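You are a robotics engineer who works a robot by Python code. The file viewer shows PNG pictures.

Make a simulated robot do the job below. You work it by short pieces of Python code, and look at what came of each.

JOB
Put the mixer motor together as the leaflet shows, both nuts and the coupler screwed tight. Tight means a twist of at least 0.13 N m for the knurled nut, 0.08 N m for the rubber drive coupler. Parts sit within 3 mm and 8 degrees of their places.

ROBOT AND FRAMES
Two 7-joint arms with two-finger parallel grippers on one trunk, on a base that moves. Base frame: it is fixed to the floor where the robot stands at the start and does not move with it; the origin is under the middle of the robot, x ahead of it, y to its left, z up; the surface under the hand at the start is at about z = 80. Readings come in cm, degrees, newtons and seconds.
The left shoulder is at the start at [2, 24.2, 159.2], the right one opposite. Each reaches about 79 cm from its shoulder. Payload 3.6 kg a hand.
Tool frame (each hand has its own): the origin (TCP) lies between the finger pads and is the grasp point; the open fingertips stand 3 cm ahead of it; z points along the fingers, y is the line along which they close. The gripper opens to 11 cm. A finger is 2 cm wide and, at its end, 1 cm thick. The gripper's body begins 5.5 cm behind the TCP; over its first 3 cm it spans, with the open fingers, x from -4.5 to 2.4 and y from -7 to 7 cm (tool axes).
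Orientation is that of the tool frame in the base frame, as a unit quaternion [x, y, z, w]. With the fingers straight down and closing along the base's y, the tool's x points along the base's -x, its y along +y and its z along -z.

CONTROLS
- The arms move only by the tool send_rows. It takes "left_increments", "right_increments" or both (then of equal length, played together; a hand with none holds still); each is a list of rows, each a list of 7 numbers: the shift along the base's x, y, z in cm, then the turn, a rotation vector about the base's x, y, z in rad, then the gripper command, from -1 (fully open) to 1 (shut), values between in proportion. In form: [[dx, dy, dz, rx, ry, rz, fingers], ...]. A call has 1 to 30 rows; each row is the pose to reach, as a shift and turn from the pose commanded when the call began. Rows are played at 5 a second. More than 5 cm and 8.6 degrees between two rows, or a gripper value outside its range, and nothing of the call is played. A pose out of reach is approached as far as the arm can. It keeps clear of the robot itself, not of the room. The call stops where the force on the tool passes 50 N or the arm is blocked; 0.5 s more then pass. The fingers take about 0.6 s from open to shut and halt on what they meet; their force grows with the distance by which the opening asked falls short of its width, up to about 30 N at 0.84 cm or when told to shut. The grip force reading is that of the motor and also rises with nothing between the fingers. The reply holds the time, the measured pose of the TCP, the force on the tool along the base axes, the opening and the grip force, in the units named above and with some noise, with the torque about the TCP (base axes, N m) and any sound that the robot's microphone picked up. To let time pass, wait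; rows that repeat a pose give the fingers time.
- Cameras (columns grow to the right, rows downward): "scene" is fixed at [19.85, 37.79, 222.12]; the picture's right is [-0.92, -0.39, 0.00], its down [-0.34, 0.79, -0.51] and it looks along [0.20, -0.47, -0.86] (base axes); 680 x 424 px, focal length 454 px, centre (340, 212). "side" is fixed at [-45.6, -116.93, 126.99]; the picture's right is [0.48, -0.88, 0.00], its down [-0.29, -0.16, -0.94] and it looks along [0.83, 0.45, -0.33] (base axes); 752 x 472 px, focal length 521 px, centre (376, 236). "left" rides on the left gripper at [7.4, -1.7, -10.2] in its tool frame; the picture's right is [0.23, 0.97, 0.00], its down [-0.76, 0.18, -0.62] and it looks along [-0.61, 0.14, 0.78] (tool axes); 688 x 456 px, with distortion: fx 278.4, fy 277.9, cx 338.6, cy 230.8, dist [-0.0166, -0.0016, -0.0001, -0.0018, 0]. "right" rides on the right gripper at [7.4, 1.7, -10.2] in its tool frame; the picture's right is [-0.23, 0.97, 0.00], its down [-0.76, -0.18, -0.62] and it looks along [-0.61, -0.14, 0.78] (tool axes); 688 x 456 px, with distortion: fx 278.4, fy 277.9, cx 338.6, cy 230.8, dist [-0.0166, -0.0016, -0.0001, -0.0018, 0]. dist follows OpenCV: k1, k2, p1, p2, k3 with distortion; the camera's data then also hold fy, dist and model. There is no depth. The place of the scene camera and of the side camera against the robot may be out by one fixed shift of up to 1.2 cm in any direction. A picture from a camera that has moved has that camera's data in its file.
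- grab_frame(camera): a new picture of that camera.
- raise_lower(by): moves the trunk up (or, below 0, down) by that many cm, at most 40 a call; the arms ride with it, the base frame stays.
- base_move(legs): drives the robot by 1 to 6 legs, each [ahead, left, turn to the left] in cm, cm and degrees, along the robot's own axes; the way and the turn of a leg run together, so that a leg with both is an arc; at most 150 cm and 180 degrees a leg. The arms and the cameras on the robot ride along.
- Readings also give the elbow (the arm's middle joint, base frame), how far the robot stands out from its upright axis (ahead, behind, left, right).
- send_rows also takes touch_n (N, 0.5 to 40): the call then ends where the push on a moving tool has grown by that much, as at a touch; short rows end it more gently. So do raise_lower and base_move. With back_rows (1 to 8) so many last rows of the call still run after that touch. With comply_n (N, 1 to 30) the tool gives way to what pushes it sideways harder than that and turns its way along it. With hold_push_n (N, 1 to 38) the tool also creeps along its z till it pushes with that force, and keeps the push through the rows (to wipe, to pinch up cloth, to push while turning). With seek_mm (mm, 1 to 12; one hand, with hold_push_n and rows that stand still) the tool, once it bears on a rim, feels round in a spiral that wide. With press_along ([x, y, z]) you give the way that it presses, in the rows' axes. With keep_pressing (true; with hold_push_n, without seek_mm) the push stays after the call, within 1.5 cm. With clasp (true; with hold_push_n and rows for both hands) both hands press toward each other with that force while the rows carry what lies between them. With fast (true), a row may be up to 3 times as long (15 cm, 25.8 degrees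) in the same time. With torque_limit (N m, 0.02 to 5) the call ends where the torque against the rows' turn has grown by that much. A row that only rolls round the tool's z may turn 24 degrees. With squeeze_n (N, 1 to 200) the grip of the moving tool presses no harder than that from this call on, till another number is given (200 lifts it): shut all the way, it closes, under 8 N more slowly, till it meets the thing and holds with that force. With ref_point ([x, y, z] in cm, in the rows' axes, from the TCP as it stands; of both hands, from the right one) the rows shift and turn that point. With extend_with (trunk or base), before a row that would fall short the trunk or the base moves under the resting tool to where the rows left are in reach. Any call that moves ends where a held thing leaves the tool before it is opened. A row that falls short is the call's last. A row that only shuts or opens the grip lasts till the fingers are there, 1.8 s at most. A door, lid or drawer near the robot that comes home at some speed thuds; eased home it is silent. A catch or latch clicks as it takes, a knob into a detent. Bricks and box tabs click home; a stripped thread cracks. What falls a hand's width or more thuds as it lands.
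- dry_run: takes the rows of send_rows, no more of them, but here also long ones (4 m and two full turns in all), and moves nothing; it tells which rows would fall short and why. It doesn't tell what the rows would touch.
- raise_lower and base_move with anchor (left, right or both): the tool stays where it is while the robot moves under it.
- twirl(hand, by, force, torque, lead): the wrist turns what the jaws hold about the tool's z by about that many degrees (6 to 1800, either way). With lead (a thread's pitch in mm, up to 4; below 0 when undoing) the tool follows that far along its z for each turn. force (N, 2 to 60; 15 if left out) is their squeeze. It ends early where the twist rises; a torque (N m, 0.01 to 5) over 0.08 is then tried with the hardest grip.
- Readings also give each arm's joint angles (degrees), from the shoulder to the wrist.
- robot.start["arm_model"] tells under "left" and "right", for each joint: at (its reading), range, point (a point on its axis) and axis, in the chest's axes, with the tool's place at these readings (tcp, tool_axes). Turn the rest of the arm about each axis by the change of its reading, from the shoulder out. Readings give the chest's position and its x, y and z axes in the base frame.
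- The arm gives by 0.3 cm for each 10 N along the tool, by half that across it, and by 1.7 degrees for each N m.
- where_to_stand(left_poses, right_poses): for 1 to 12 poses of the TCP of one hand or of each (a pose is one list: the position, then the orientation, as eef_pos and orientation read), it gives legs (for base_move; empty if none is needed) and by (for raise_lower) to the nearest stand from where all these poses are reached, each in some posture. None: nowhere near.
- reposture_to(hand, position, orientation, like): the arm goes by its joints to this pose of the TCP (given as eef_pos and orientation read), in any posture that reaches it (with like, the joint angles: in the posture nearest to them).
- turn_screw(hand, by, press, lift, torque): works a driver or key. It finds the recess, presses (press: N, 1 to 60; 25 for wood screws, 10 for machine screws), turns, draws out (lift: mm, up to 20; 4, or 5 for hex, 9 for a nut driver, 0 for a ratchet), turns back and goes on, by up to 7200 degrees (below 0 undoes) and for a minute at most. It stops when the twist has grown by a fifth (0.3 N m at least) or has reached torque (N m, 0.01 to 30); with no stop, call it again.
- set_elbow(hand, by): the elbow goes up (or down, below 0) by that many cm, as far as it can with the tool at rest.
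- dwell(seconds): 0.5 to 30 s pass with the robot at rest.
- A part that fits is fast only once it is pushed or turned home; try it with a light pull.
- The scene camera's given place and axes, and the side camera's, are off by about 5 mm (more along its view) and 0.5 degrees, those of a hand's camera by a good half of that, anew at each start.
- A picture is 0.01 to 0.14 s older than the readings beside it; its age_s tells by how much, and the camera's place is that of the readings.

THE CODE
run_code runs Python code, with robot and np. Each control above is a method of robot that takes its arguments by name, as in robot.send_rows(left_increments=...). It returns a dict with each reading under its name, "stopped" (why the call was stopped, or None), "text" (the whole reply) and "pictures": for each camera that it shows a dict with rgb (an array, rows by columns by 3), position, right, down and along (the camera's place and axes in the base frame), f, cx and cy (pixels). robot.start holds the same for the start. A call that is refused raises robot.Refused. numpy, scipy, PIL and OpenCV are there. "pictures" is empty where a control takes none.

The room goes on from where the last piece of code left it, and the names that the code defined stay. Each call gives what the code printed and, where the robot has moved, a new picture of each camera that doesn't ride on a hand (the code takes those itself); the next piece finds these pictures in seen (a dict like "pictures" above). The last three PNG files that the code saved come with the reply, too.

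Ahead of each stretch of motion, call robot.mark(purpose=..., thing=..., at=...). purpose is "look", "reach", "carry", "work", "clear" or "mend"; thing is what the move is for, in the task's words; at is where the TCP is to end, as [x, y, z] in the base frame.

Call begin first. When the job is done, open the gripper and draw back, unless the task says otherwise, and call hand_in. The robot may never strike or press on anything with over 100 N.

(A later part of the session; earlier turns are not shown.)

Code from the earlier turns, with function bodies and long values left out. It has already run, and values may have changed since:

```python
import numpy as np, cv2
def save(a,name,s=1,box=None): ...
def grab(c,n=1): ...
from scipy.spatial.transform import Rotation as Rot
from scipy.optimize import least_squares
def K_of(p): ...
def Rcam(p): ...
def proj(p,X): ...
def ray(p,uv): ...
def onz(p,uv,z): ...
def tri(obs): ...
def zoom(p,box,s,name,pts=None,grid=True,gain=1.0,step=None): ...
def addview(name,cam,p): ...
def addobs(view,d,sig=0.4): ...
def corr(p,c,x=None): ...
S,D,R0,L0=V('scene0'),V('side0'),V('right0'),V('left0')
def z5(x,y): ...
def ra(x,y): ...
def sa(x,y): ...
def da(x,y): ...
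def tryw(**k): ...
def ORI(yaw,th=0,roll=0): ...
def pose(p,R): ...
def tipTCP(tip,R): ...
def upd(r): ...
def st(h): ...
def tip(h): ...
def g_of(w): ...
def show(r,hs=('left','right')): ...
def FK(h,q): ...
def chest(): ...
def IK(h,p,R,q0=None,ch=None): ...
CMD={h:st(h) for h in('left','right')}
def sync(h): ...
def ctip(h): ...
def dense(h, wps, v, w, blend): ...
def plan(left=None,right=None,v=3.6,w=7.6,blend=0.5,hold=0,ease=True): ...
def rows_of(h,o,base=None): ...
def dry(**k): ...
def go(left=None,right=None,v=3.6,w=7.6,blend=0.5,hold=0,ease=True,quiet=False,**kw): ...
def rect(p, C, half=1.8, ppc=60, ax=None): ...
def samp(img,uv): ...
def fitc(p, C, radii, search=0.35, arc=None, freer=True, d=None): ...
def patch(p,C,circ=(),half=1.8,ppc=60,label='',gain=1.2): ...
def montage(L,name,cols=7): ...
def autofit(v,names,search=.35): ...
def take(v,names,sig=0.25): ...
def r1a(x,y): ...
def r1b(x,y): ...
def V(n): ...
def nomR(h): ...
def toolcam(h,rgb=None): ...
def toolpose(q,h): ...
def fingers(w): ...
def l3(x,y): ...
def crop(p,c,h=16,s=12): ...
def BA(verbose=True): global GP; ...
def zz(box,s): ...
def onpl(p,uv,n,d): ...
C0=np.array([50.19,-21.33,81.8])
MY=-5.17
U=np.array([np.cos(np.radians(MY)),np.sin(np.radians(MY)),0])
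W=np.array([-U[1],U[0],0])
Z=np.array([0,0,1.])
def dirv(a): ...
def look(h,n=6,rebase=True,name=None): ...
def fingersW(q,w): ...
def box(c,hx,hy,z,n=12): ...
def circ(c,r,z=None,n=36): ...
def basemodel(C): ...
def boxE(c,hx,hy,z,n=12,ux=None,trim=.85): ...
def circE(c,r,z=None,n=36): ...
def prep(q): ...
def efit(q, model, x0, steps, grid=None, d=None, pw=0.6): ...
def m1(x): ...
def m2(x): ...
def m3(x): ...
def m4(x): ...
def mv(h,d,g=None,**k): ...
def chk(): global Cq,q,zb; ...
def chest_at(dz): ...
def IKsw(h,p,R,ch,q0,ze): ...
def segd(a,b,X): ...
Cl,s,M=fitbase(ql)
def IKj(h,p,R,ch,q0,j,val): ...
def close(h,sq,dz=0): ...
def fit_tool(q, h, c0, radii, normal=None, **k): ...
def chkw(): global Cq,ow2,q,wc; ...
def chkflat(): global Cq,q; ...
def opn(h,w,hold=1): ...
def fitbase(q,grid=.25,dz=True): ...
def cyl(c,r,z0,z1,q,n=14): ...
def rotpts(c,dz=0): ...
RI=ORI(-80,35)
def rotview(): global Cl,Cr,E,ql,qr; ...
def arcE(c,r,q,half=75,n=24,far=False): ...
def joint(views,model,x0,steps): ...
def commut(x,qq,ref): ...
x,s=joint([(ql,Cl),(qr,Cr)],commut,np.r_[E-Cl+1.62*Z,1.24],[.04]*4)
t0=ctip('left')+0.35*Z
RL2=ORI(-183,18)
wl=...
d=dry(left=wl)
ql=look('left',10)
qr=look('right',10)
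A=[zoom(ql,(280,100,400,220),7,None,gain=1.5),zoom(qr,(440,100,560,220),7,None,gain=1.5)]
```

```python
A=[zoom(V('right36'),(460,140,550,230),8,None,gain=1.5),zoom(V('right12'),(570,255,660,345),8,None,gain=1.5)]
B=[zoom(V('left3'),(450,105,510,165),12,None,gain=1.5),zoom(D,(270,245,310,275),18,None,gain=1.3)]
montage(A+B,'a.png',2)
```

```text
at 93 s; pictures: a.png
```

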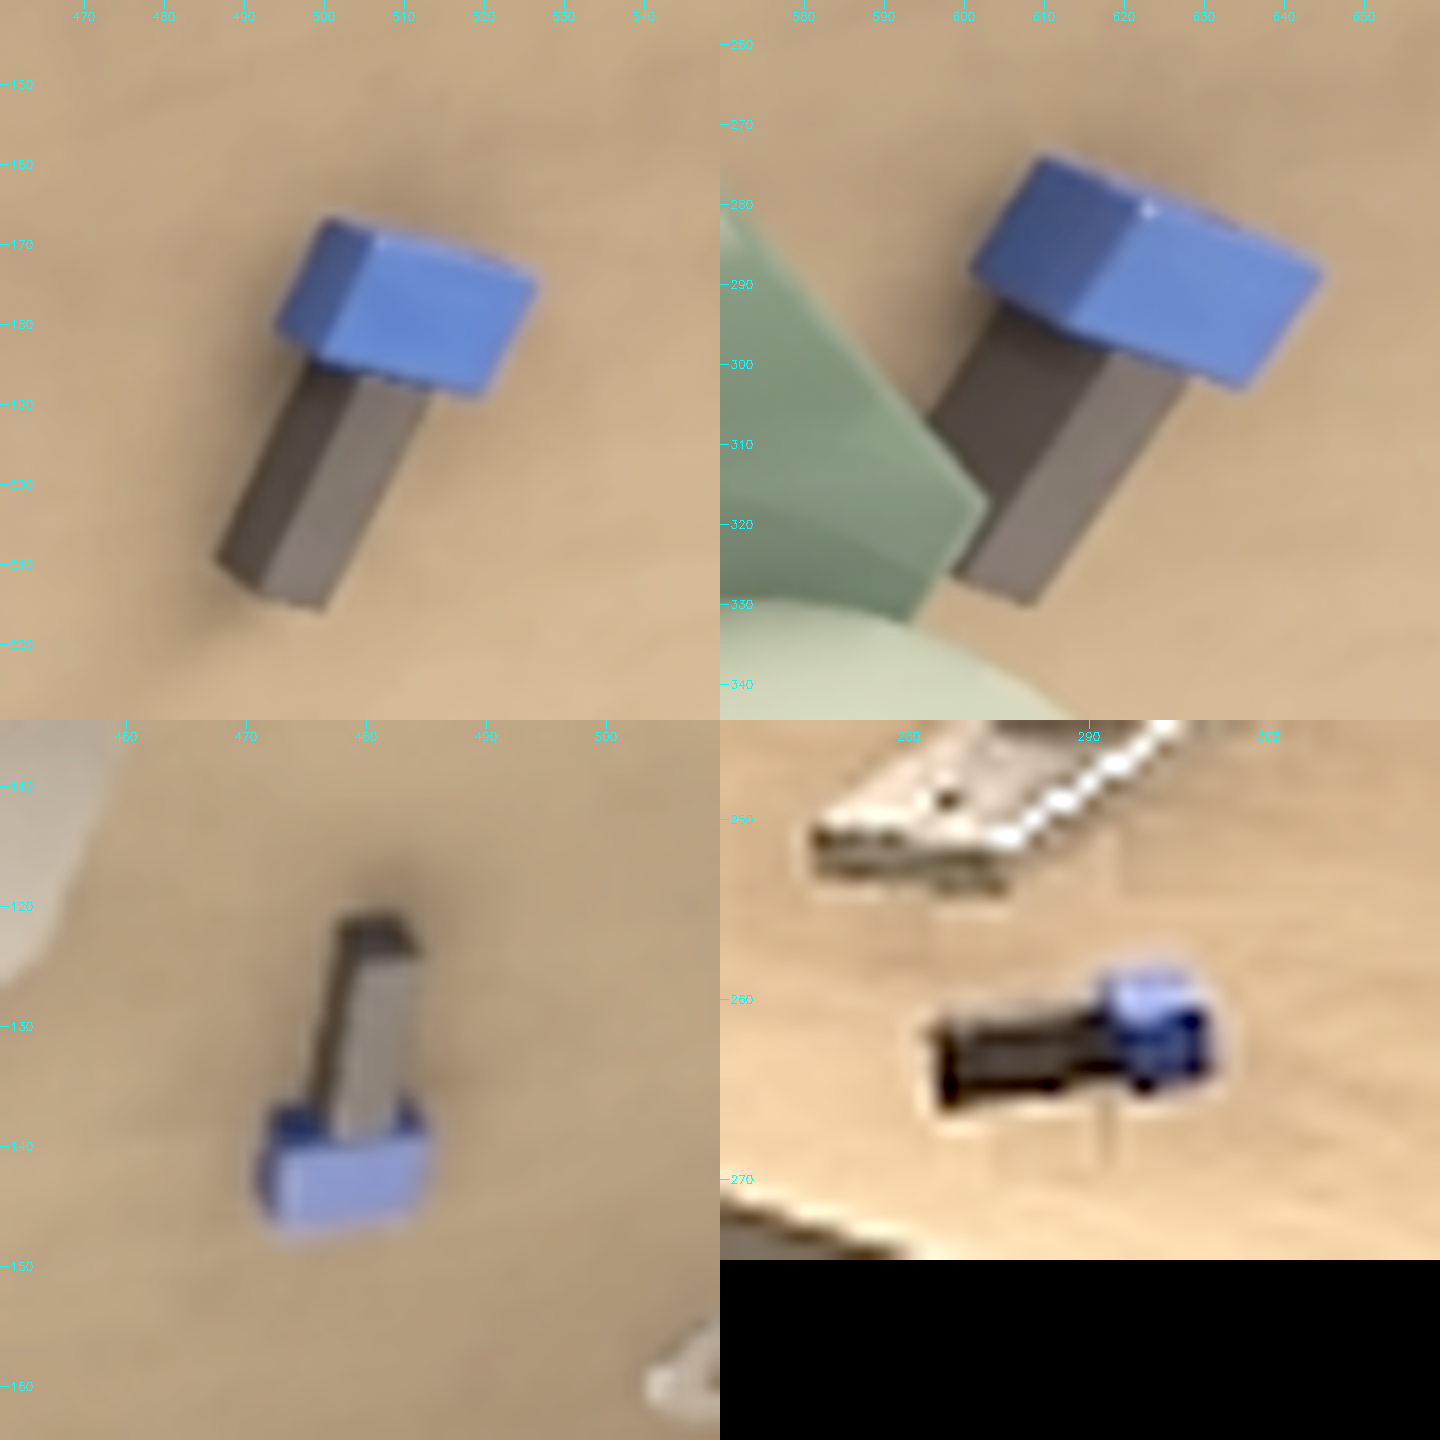

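```python
BO=[]
def bo(view,which,f,d):
    for k,uv in d.items(): BO.append((view,which,k,f(*uv)))
bo('left50',0,zz((280,100),7),{'cB-b':(345,175),'cB+b':(526,219),'cB-t':(331,250),'cB+t':(527,298),'cF-t':(308,358),'cF+t':(489,401),'kE-t':(308,551),'kE+t':(373,566)})
bo('left3',0,zz((450,105),12),{'kE-t':(360,958-720),'kE+t':(424,953-720),'kE-b':(337,918-720),'cF-t':(277,1150-720),'cF+t':(433,1130-720),'cB-t':(277,1243-720),'cB+t':(418,1220-720),'cF-b':(268,1107-720)})
bo('right51',1,zz((440,100),7),{'cB-b':(365,161),'cF-b':(304,270),'cB-t':(407,185),'cF-t':(342,312),'cB+t':(555,237),'cF+t':(486,350),'kE-b':(225,488),'kE-t':(266,533),'kE+t':(320,546)})
bo('right36',1,zz((460,140),8),{'cB-b':(326,216),'cF-b':(272,329),'cB-t':(375,234),'cF-t':(318,360),'cB+t':(540,280),'cF+t':(482,400),'kE-b':(213,558),'kE-t':(257,595),'kE+t':(325,611)})
bo('right12',1,zz((570,255),8),{'cB-b':(320,153),'cF-b':(249,271),'cB-t':(422,200),'cF-t':(343,326),'cB+t':(606,269),'cF+t':(523,392),'kE-t':(232,578),'kE+t':(313,607)})
# left3 sees the brush from the front: its picture's right is -b
BO=[(v,w,(k.replace('-','#').replace('+','-').replace('#','+') if v=='left3' else k),uv) for v,w,k,uv in BO]
def bcorner(k,dm):
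    L,Wd,H,l,w,h=dm; sb=1 if k[2]=='+' else -1; sc=1 if k[3]=='t' else -1
    if k[0]=='c': return np.array([-L if k[1]=='B' else 0,sb*Wd/2,sc*H/2])
    return np.array([l if k[1]=='E' else 0,sb*w/2,sc*h/2])
def bR(yaw,pitch): return Rot.from_euler('ZY',[yaw,pitch],degrees=True).as_matrix()
vs=sorted({b[0] for b in BO})
def f(x):
    dm=x[:6]; r=[]
    for v,w,k,uv in BO:
        p=x[6+5*w:11+5*w]; o=x[16+3*vs.index(v):19+3*vs.index(v)]
        r+=list((proj(V(v),p[:3]+o+bR(p[3],p[4])@bcorner(k,dm))[0]-uv)/.4)
    r+=list(x[16:]/.07); r+=[(x[8]-dm[2]/2-81.13)/.08,(x[13]-dm[2]/2-81.13)/.08]
    return np.array(r)
s=least_squares(f,np.r_[1.2,1.6,1.1,2.3,.7,.8,61.8,12.4,81.7,177,0,40,-47.7,81.7,148,0,np.zeros(3*len(vs))],loss='soft_l1')
sd=np.sqrt(np.diag(np.linalg.inv(s.jac.T@s.jac)))
print('dims',s.x[:6],sd[:6]);print('L',s.x[6:11],sd[6:11]);print('R',s.x[11:16],sd[11:16]);print(dict(zip(vs,s.x[16:].reshape(-1,3))), np.std(s.fun))
BD=s.x[:6].copy(); BP=[s.x[6:11].copy(),s.x[11:16].copy()]; BOFF=dict(zip(vs,s.x[16:].reshape(-1,3)))
# holder: side view for heights
q=V('right36'); Cq,_,_=fitbase(q)
ax=(-Z,U); A=[rect(q,Cq-0.73*W+2.5*U+2.5*Z,2,150,ax),rect(q,Cq-0.73*W-2.5*U+2.5*Z,2,150,ax)]
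q=V('left3'); Cq,_,_=fitbase(q); A.append(rect(q,Cq-3.5*U+2.5*Z,2,150,(-Z,-W)))
q=V('right33'); Cq2,_,_=fitbase(q); A.append(rect(q,Cq2-1.5*U+2.5*Z,2,150,(-Z,W)))
for a in A:
    for k in range(-4,5): cv2.line(a,(0,300-k*75),(14,300-k*75),(0,255,255),1); cv2.putText(a,'%.1f'%(2.5+k*.5),(16,304-k*75),0,.4,(0,255,255)); cv2.line(a,(300+k*75,0),(300+k*75,14),(0,255,255),1)
montage([(255*(a/255.)**.6).astype(np.uint8) for a in A],'a.png',2)
```

```text
dims [1.13 1.57 0.97 2.24 0.66 1.03] [0.01 0.02 0.02 0.02 0.02 0.04]
L [ 62.01  12.52  81.65 175.12   0.96] [0.07 0.08 0.06 0.37 0.77]
R [ 40.08 -47.71  81.6  144.22   0.65] [0.07 0.06 0.07 0.52 0.75]
{'left3': array([ 0.02, -0.06,  0.01]), 'left50': array([-0.02,  0.06,  0.02]), 'right12': array([ 0.01, -0.02,  0.02]), 'right36': array([ 0.03,  0.03, -0.05]), 'right51': array([-0.05, -0.01,  0.01])} 0.6809939931122138
at 93 s; pictures: a.png
```

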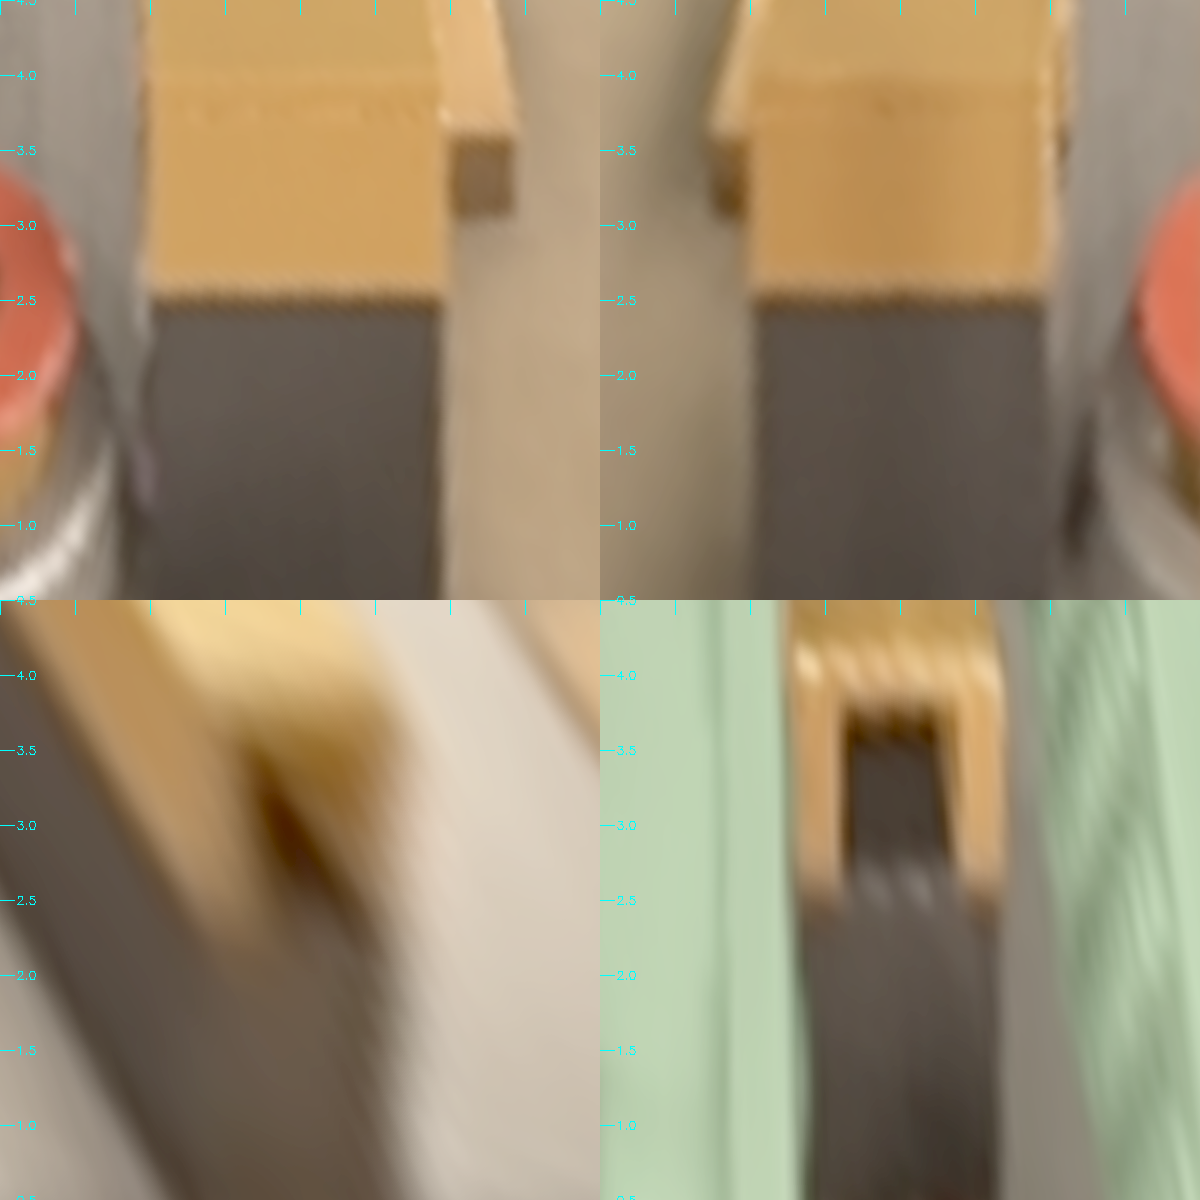

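```python
ql=V('left50'); pb=BP[0][:3]+BOFF['left50']; yb=BP[0][3]
RG=ORI(yb,18); tg=np.r_[(pb-0.95*dirv(yb))[:2],81.64]
robot.mark(purpose="reach",thing="carbon brush",at=list(tipTCP(tg,RG)))
r=go(left=[(tg+1.2*Z,RG,g_of(2.8)),(tg,RG,g_of(2.6))],v=0.9,touch_n=4)
close('left',25)
ql=look('left',10)
def bpts(p,R,dm=None):
    dm=BD if dm is None else dm
    return np.array([p+R@bcorner(a+b+c+d,dm) for a,bs in(('c','BF'),('k','FE')) for b in bs for c in'+-' for d in'tb'])
zoom(ql,(290,130,390,230),10,'a.png',gain=1.5,pts=proj(ql,bpts(pb,bR(yb,0))))
```

```text
t 95.2 stopped: None
  left tcp [63.69 12.21 84.48] tip [62.77 12.3  81.62] z [-0.31  0.03 -0.95] y [-0.09 -1.   -0.  ] F [-0.5, -0.5, 0.1] T [0.0, -0.01, 0.0] w 2.61 gf 0.1 
     q [77.2, 16.2, -59.3, 45.7, 115.2, -137.0, -109.2] elb [42.18, 20.64, 103.92]
  | left joints allow a turn about the tool's z of: [70.0, -300.0]
  err left [-0.17 -0.21 -0.01] [ 0.11 -0.15 -0.25]
t 96.4 stopped: None
  left tcp [63.69 12.23 84.47] tip [62.76 12.32 81.62] z [-0.31  0.03 -0.95] y [-0.09 -1.   -0.  ] F [-0.3, 0.1, -0.3] T [0.0, -0.02, 0.01] w 1.5 gf 20.2 
     q [77.2, 16.1, -59.3, 45.5, 115.3, -137.0, -109.3] elb [42.29, 21.03, 104.13]
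  | left joints allow a turn about the tool's z of: [70.0, -300.0]
left52 tip [62.79 12.45 81.55] vs cmd [-0.15 -0.05 -0.09] [ 0.22  0.17 -0.28]
at 96 s; pictures: scene, side, a.png
```

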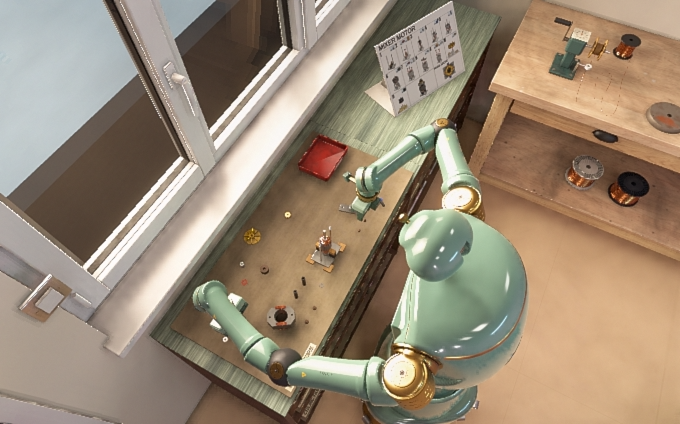

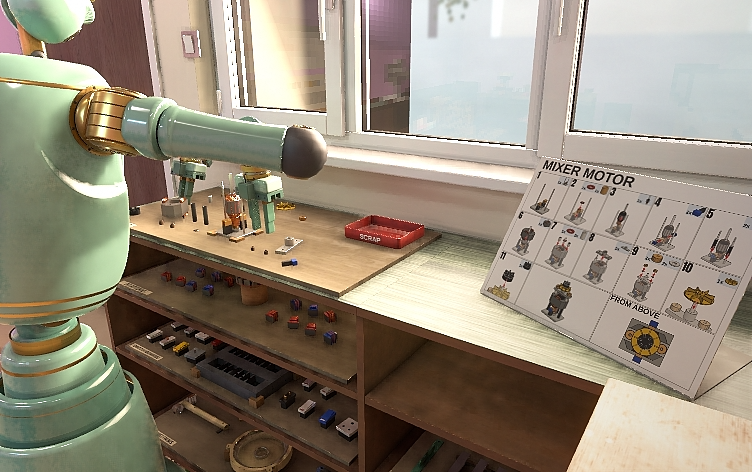

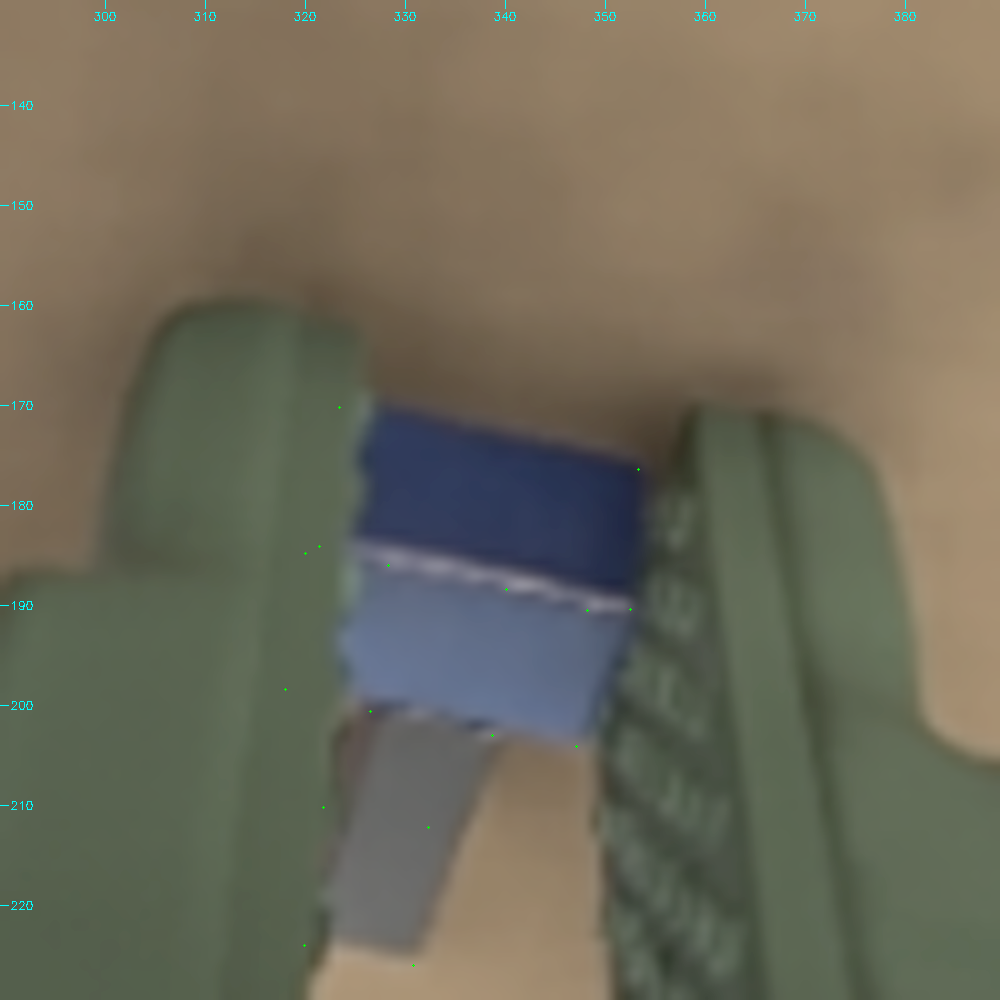

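```python
obL=ql['R'].T@(pb-ql['tip']); obL[1]=0; print(obL)
RN=ORI(MY,18)
tN=C0-3.5*U+3.12*Z-2.25*U-RN@obL; print(tN)
robot.mark(purpose="carry",thing="carbon brush",at=list(tipTCP(tN+2.25*U,RN)))
t0=ctip('left')
wl=[(t0+[0,0,4],ORI(yb+2,16),None),([57,8,92],ORI(-140,12),None),([47,-3,92],ORI(-70,14),None),([43,-15,89],ORI(-20,18),None),(tN-1.8*U+1.0*Z,RN,None),(tN-0.6*U,RN,None)]
d=dry(left=wl,v=3.0)
if 'every row is in reach' in d['text']:
    r=go(left=wl,v=3.0,blend=0.8)
ql=look('left',10); qr=look('right',10)
save(ql['rgb'],'b.png',2); save(qr['rgb'],'c.png',2)
def hmodel(C,sg):
    o=[]
    for u in(1.5,3.5):
        for (y,z) in[(-.73,2.5),(.73,2.5),(-.73,3.95),(.73,3.95),(-.38,2.52),(.38,2.52),(-.38,3.66),(.38,3.66)]: o.append(C+sg*u*U+y*W+z*Z)
    return np.array(o)
Cl,s,Ml=fitbase(ql); Cr,s2,Mr=fitbase(qr); print(Cl,s,Cr,s2)
pB=ql['tip']+ql['R']@obL; RBr=ql['R']@ORI(0,18).T; print('rel',(pB-Cl)@np.array([U,W,Z]).T)
A=[]
for qq,Cc in((ql,Cl),(qr,Cr)):
    u=proj(qq,Cc-4*U+3*Z)[0].astype(int); A.append(zoom(qq,(u[0]-50,u[1]-50,u[0]+50,u[1]+50),8,None,gain=1.5,pts=proj(qq,np.r_[hmodel(Cc,-1),bpts(pB-Cl+Cc,RBr)])))
montage(A,'a.png')
```

```text
[-0.81  0.    0.14]
[ 43.66 -20.74  84.8 ]
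28 rows; every row is in reach
t 102.4 stopped: None
  left tcp [ 41.94 -20.8   87.79] tip [ 42.86 -20.89  84.93] z [ 0.31 -0.03 -0.95] y [ 0.09  1.   -0.  ] F [0.4, 1.0, -0.1] T [0.01, 0.04, 0.01] w 1.5 gf 20.1 
     q [95.1, -8.1, -102.3, 102.0, 97.0, -102.5, 140.3] elb [43.75, 7.19, 111.34]
  | left joints allow a turn about the tool's z of: [310.0, -30.0]
  err left [-0.2  -0.2   0.14] [-0.22  0.16  0.03]
left53 tip [ 42.94 -20.79  84.92] vs cmd [-0.12 -0.11  0.12] [-0.39  0.12  0.08]
right54 tip [ 43.07 -37.46  86.87] vs cmd [-0.02  0.01  0.03] [-0.02 -0.01 -0.03]
[ 50.11 -21.35  81.79] 10.204541206359863 [ 50.07 -21.34  81.9 ] 7.065502643585205
rel [-6.39 -0.09  3.24]
at 102 s; pictures: scene, side, b.png, c.png, a.png
```

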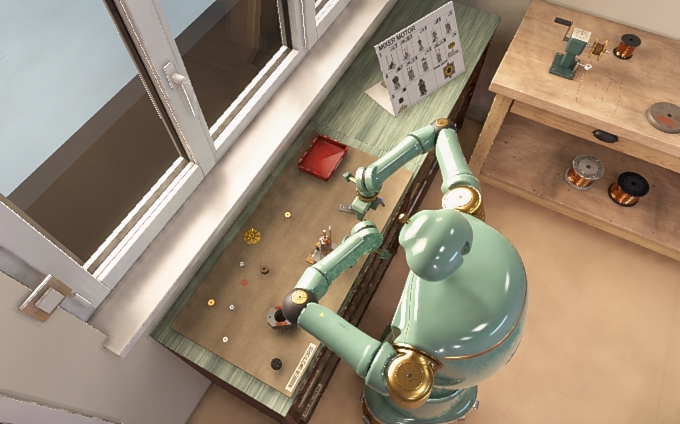

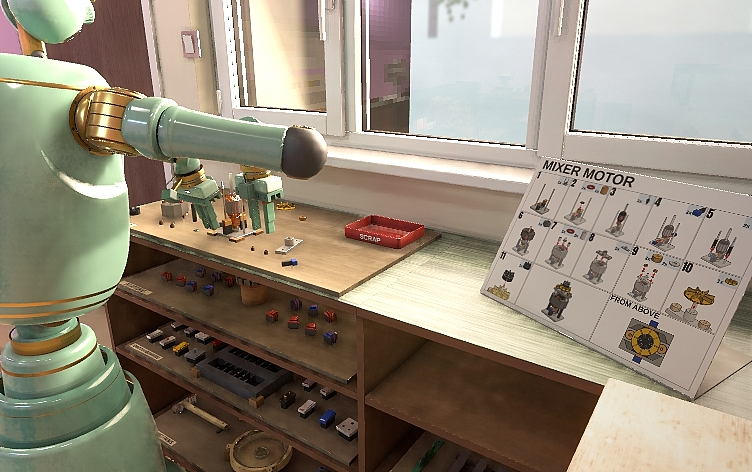

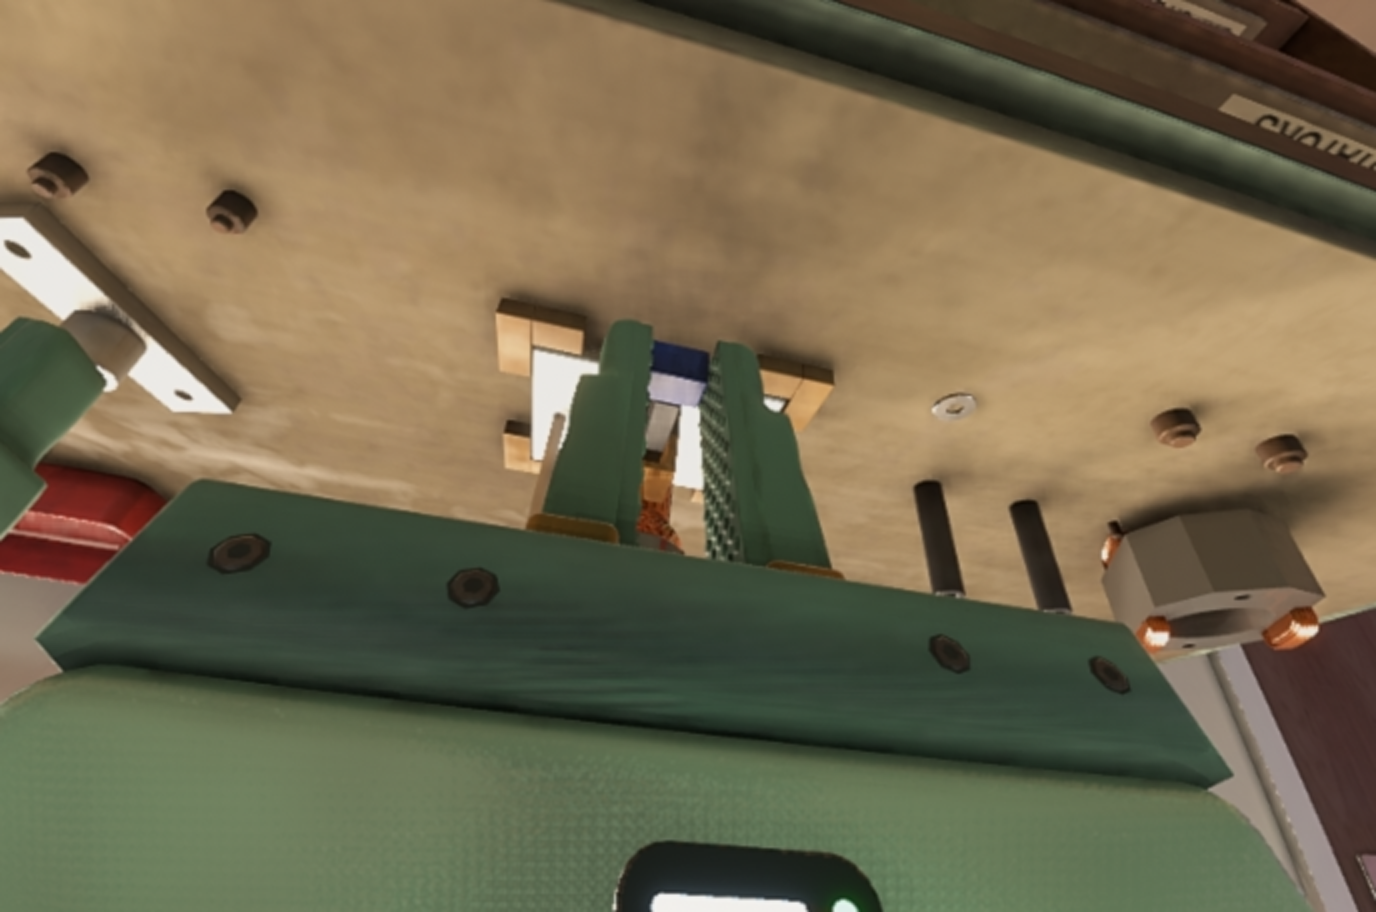

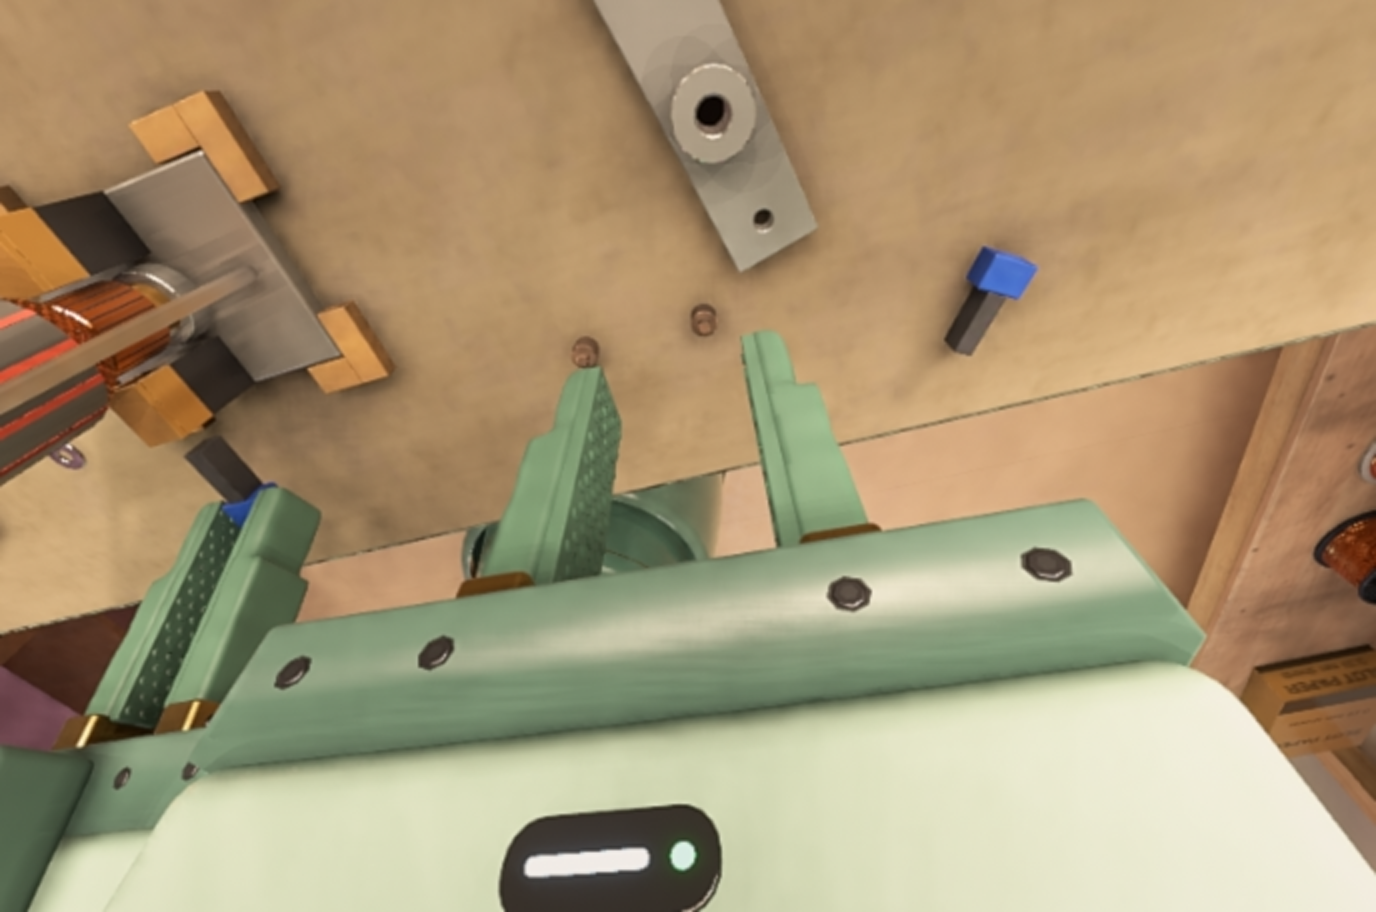

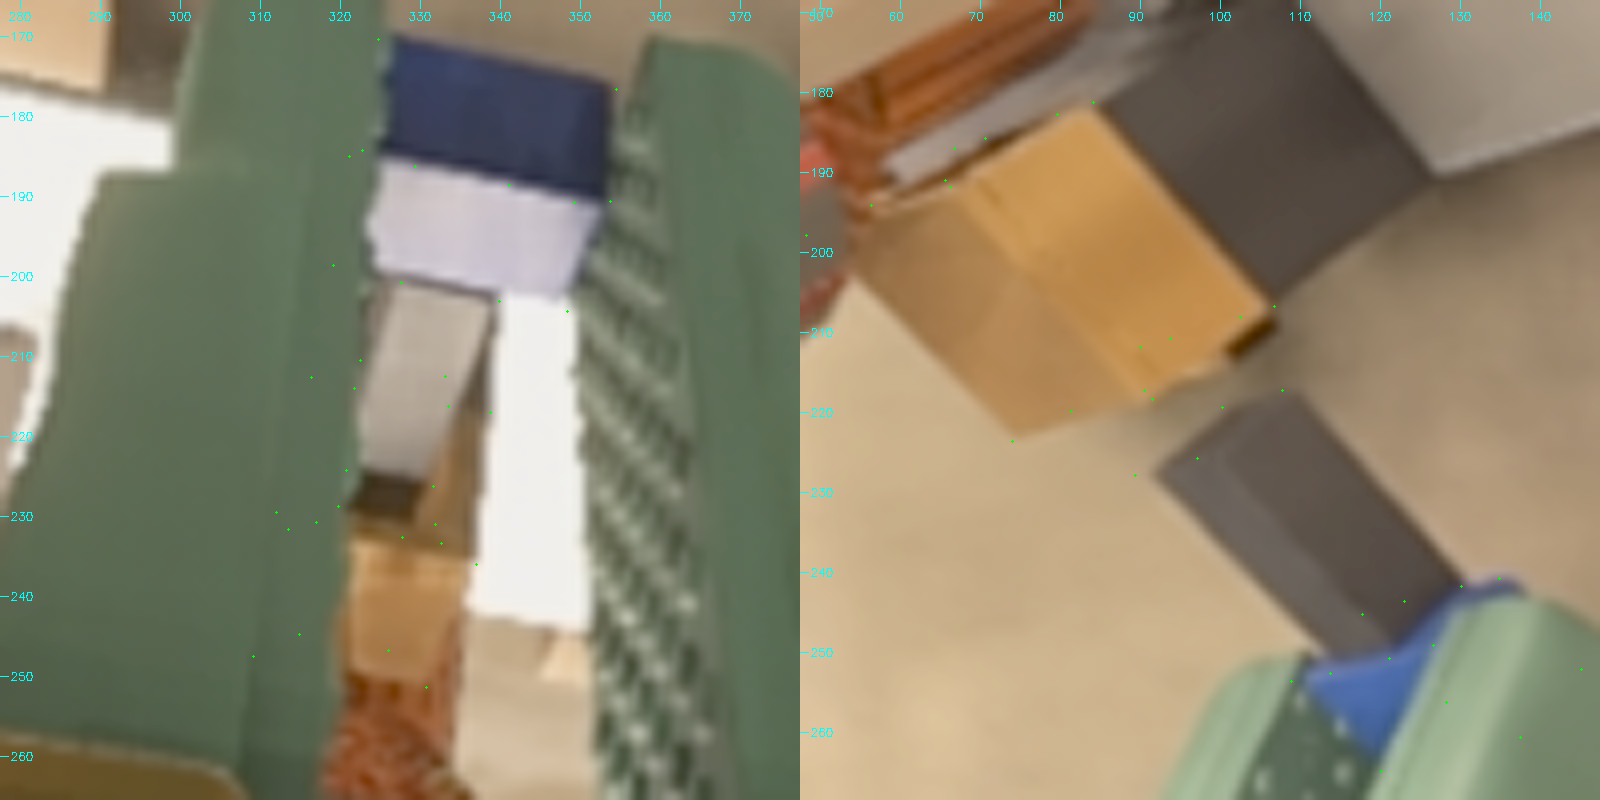

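```python
UWZ=np.array([U,W,Z])
obL=obL+ql['R'].T@(np.array([-.055,-.055,-.085])@UWZ)
t0=ctip('left')+np.array([0.2,0.145,-0.05])@UWZ
r=go(left=[(t0,RN,None),(t0+0.4*U,RN,None)],v=0.2,touch_n=3)
def brview(h,ob,sg):
    global ql,qr,Cl,Cr
    ql=look('left',12); qr=look('right',12)
    Cl,s,Ml=fitbase(ql); Cr,s2,Mr=fitbase(qr); print(Cl,s,Cr,s2)
    qh,Ch=(ql,Cl) if h=='left' else (qr,Cr)
    pB=qh['tip']+qh['R']@ob; RBr=qh['R']@ORI(0,18).T; print('rel',(pB-Ch)@UWZ.T)
    A=[]
    for qq,Cc in((ql,Cl),(qr,Cr)):
        u=proj(qq,Cc+sg*4*U+3*Z)[0].astype(int); u=np.clip(u,40,[647,415]); A.append(zoom(qq,(u[0]-40,u[1]-40,u[0]+40,u[1]+40),10,None,gain=1.6,pts=proj(qq,np.r_[hmodel(Cc,sg),bpts(pB-Ch+Cc,RBr)])))
    montage(A,'a.png')
brview('left',obL,-1)
```

```text
t 104.1 stopped: None
  left tcp [ 42.85 -20.61  87.81] tip [ 43.77 -20.7   84.95] z [ 0.31 -0.03 -0.95] y [ 0.09  1.   -0.  ] F [0.0, 0.1, -0.9] T [0.0, -0.02, 0.02] w 1.5 gf 20.1 
     q [95.0, -7.6, -102.0, 101.2, 96.7, -102.2, 138.8] elb [43.71, 7.72, 110.98]
  | left joints allow a turn about the tool's z of: [310.0, -30.0]
  err left [0.23 0.01 0.09] [-0.22  0.16  0.03]
left55 tip [ 43.6  -20.63  84.86] vs cmd [ 0.06  0.07 -0.01] [-0.2   0.24  0.02]
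right56 tip [ 43.06 -37.48  86.87] vs cmd [-0.01 -0.02  0.  ] [-0.   -0.01 -0.03]
[ 50.12 -21.23  81.73] 8.851141929626465 [ 50.05 -21.47  81.99] 7.464332580566406
rel [-5.79 -0.05  3.16]
at 104 s; pictures: scene, side, a.png
```

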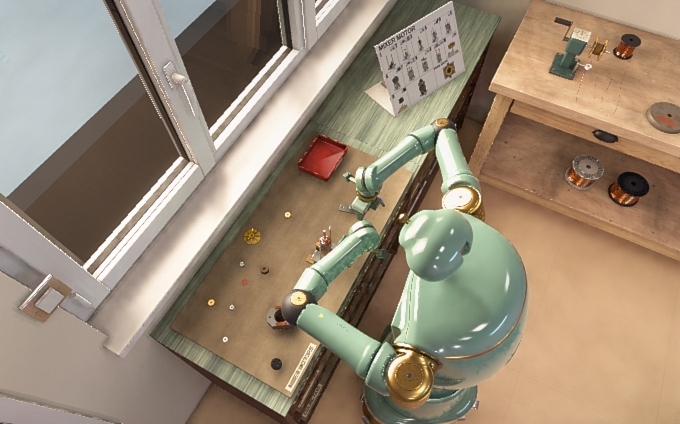

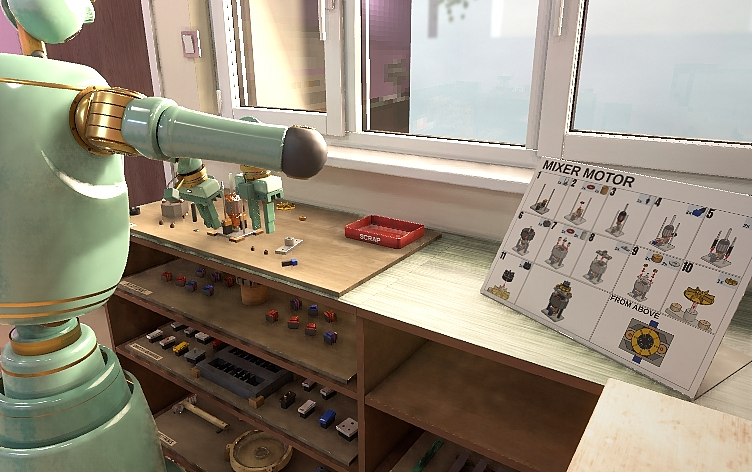

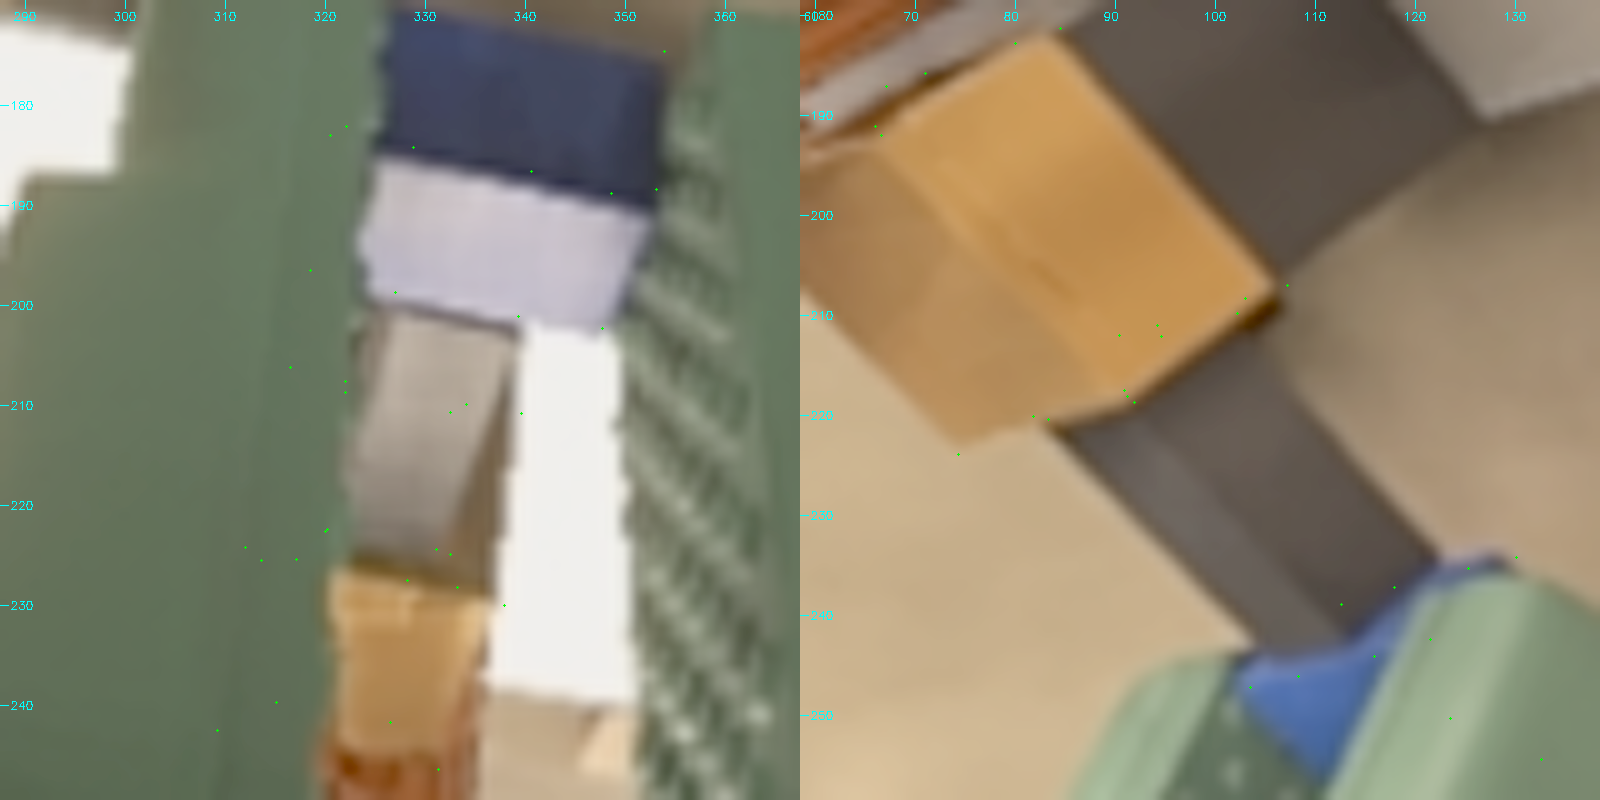

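```python
robot.mark(purpose="work",thing="carbon brush",at=list(tipTCP(tN+2.25*U,RN)))
t0=ctip('left')+np.array([0.0,-0.04,-0.03])@UWZ
r=go(left=[(t0,RN,None),(t0+0.9*U,RN,None)],v=0.12,touch_n=4,blend=0.3)
brview('left',obL,-1)
```

```text
t 105.7 stopped: stopped in row 5 (left hand): the force on the tool changed by as much as was asked; the commanded pose now lies on the row's line, as far along as the tool got
  left tcp [ 42.79 -20.81  87.67] tip [ 43.72 -20.9   84.82] z [ 0.31 -0.03 -0.95] y [0.1 1.  0. ] F [0.0, 0.6, -0.2] T [0.02, 0.0, 0.03] w 1.5 gf 20.0 
     q [95.0, -7.9, -102.2, 100.6, 96.9, -102.2, 138.4] elb [43.72, 7.33, 111.24]
  | left joints allow a turn about the tool's z of: [310.0, -30.0]
  | stopped in row 5 (left hand): the force on the tool changed by as much as was asked; the commanded pose now lies on the row's line, as far along as the tool got
  err left [0. 0. 0.] [0. 0. 0.]
left57 tip [ 43.71 -20.83  84.77] vs cmd [-0.01  0.07 -0.05] [0.07 0.22 0.16]
right58 tip [ 43.06 -37.48  86.87] vs cmd [-0. -0. -0.] [-0.01 -0.   -0.02]
[ 49.98 -21.31  81.83] 8.542526245117188 [ 50.11 -21.49  81.99] 7.358212471008301
rel [-5.53 -0.14  2.97]
at 106 s; pictures: scene, side, a.png
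```

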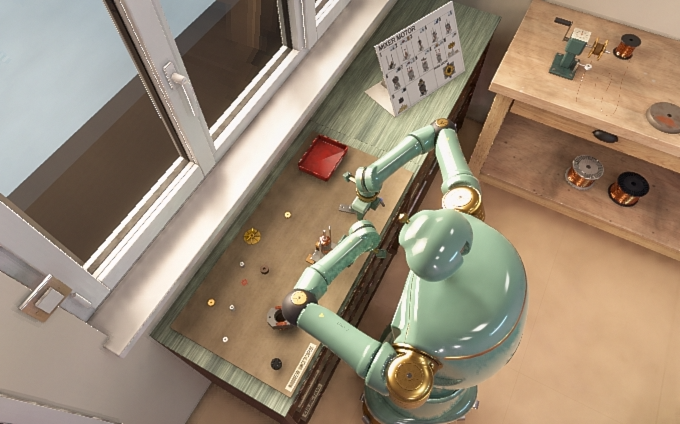

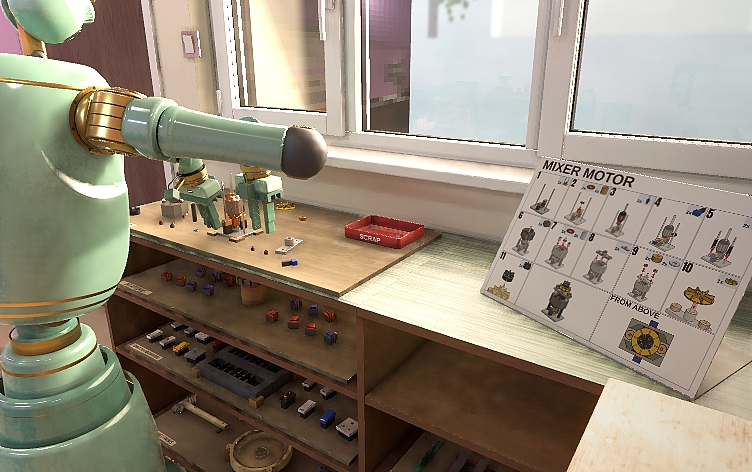

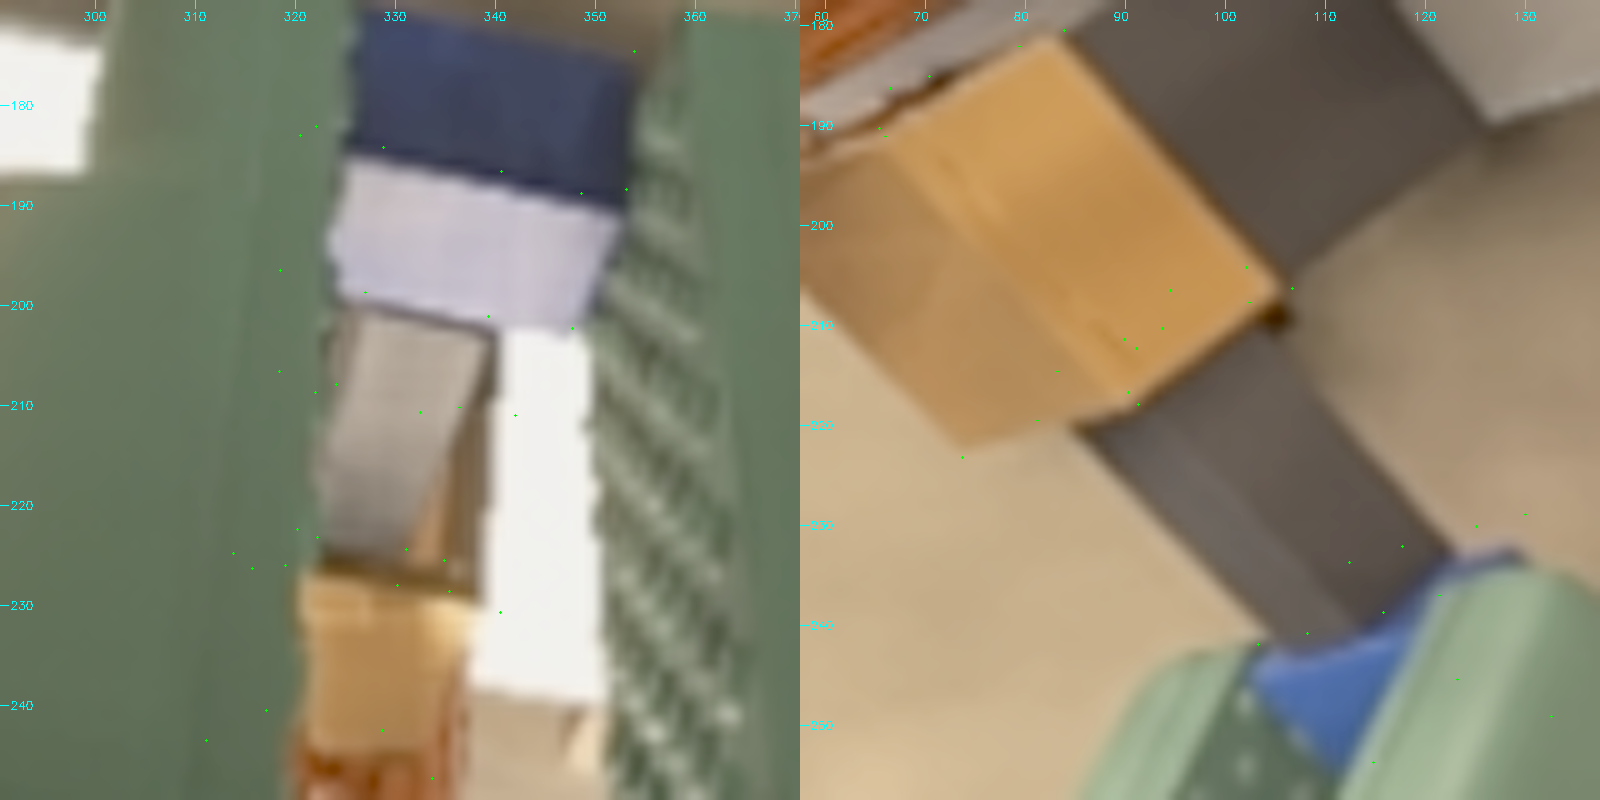

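```python
t0=ctip('left')+np.array([-0.08,0.03,0.0])@UWZ
r=go(left=[(t0,None,None)],v=0.1,ease=False,hold=1,quiet=True)
brview('left',obL,-1)
```

```text
left59 tip [ 43.69 -20.7   84.88] vs cmd [0.06 0.09 0.11] [0.02 0.05 0.07]
right60 tip [ 43.07 -37.49  86.87] vs cmd [ 0.01 -0.01  0.  ] [ 0.   -0.   -0.01]
[ 50.22 -21.26  81.74] 8.80532455444336 [ 50.12 -21.49  82.  ] 7.281521320343018
rel [-5.8  -0.1   3.16]
at 106 s; pictures: scene, side, a.png
```

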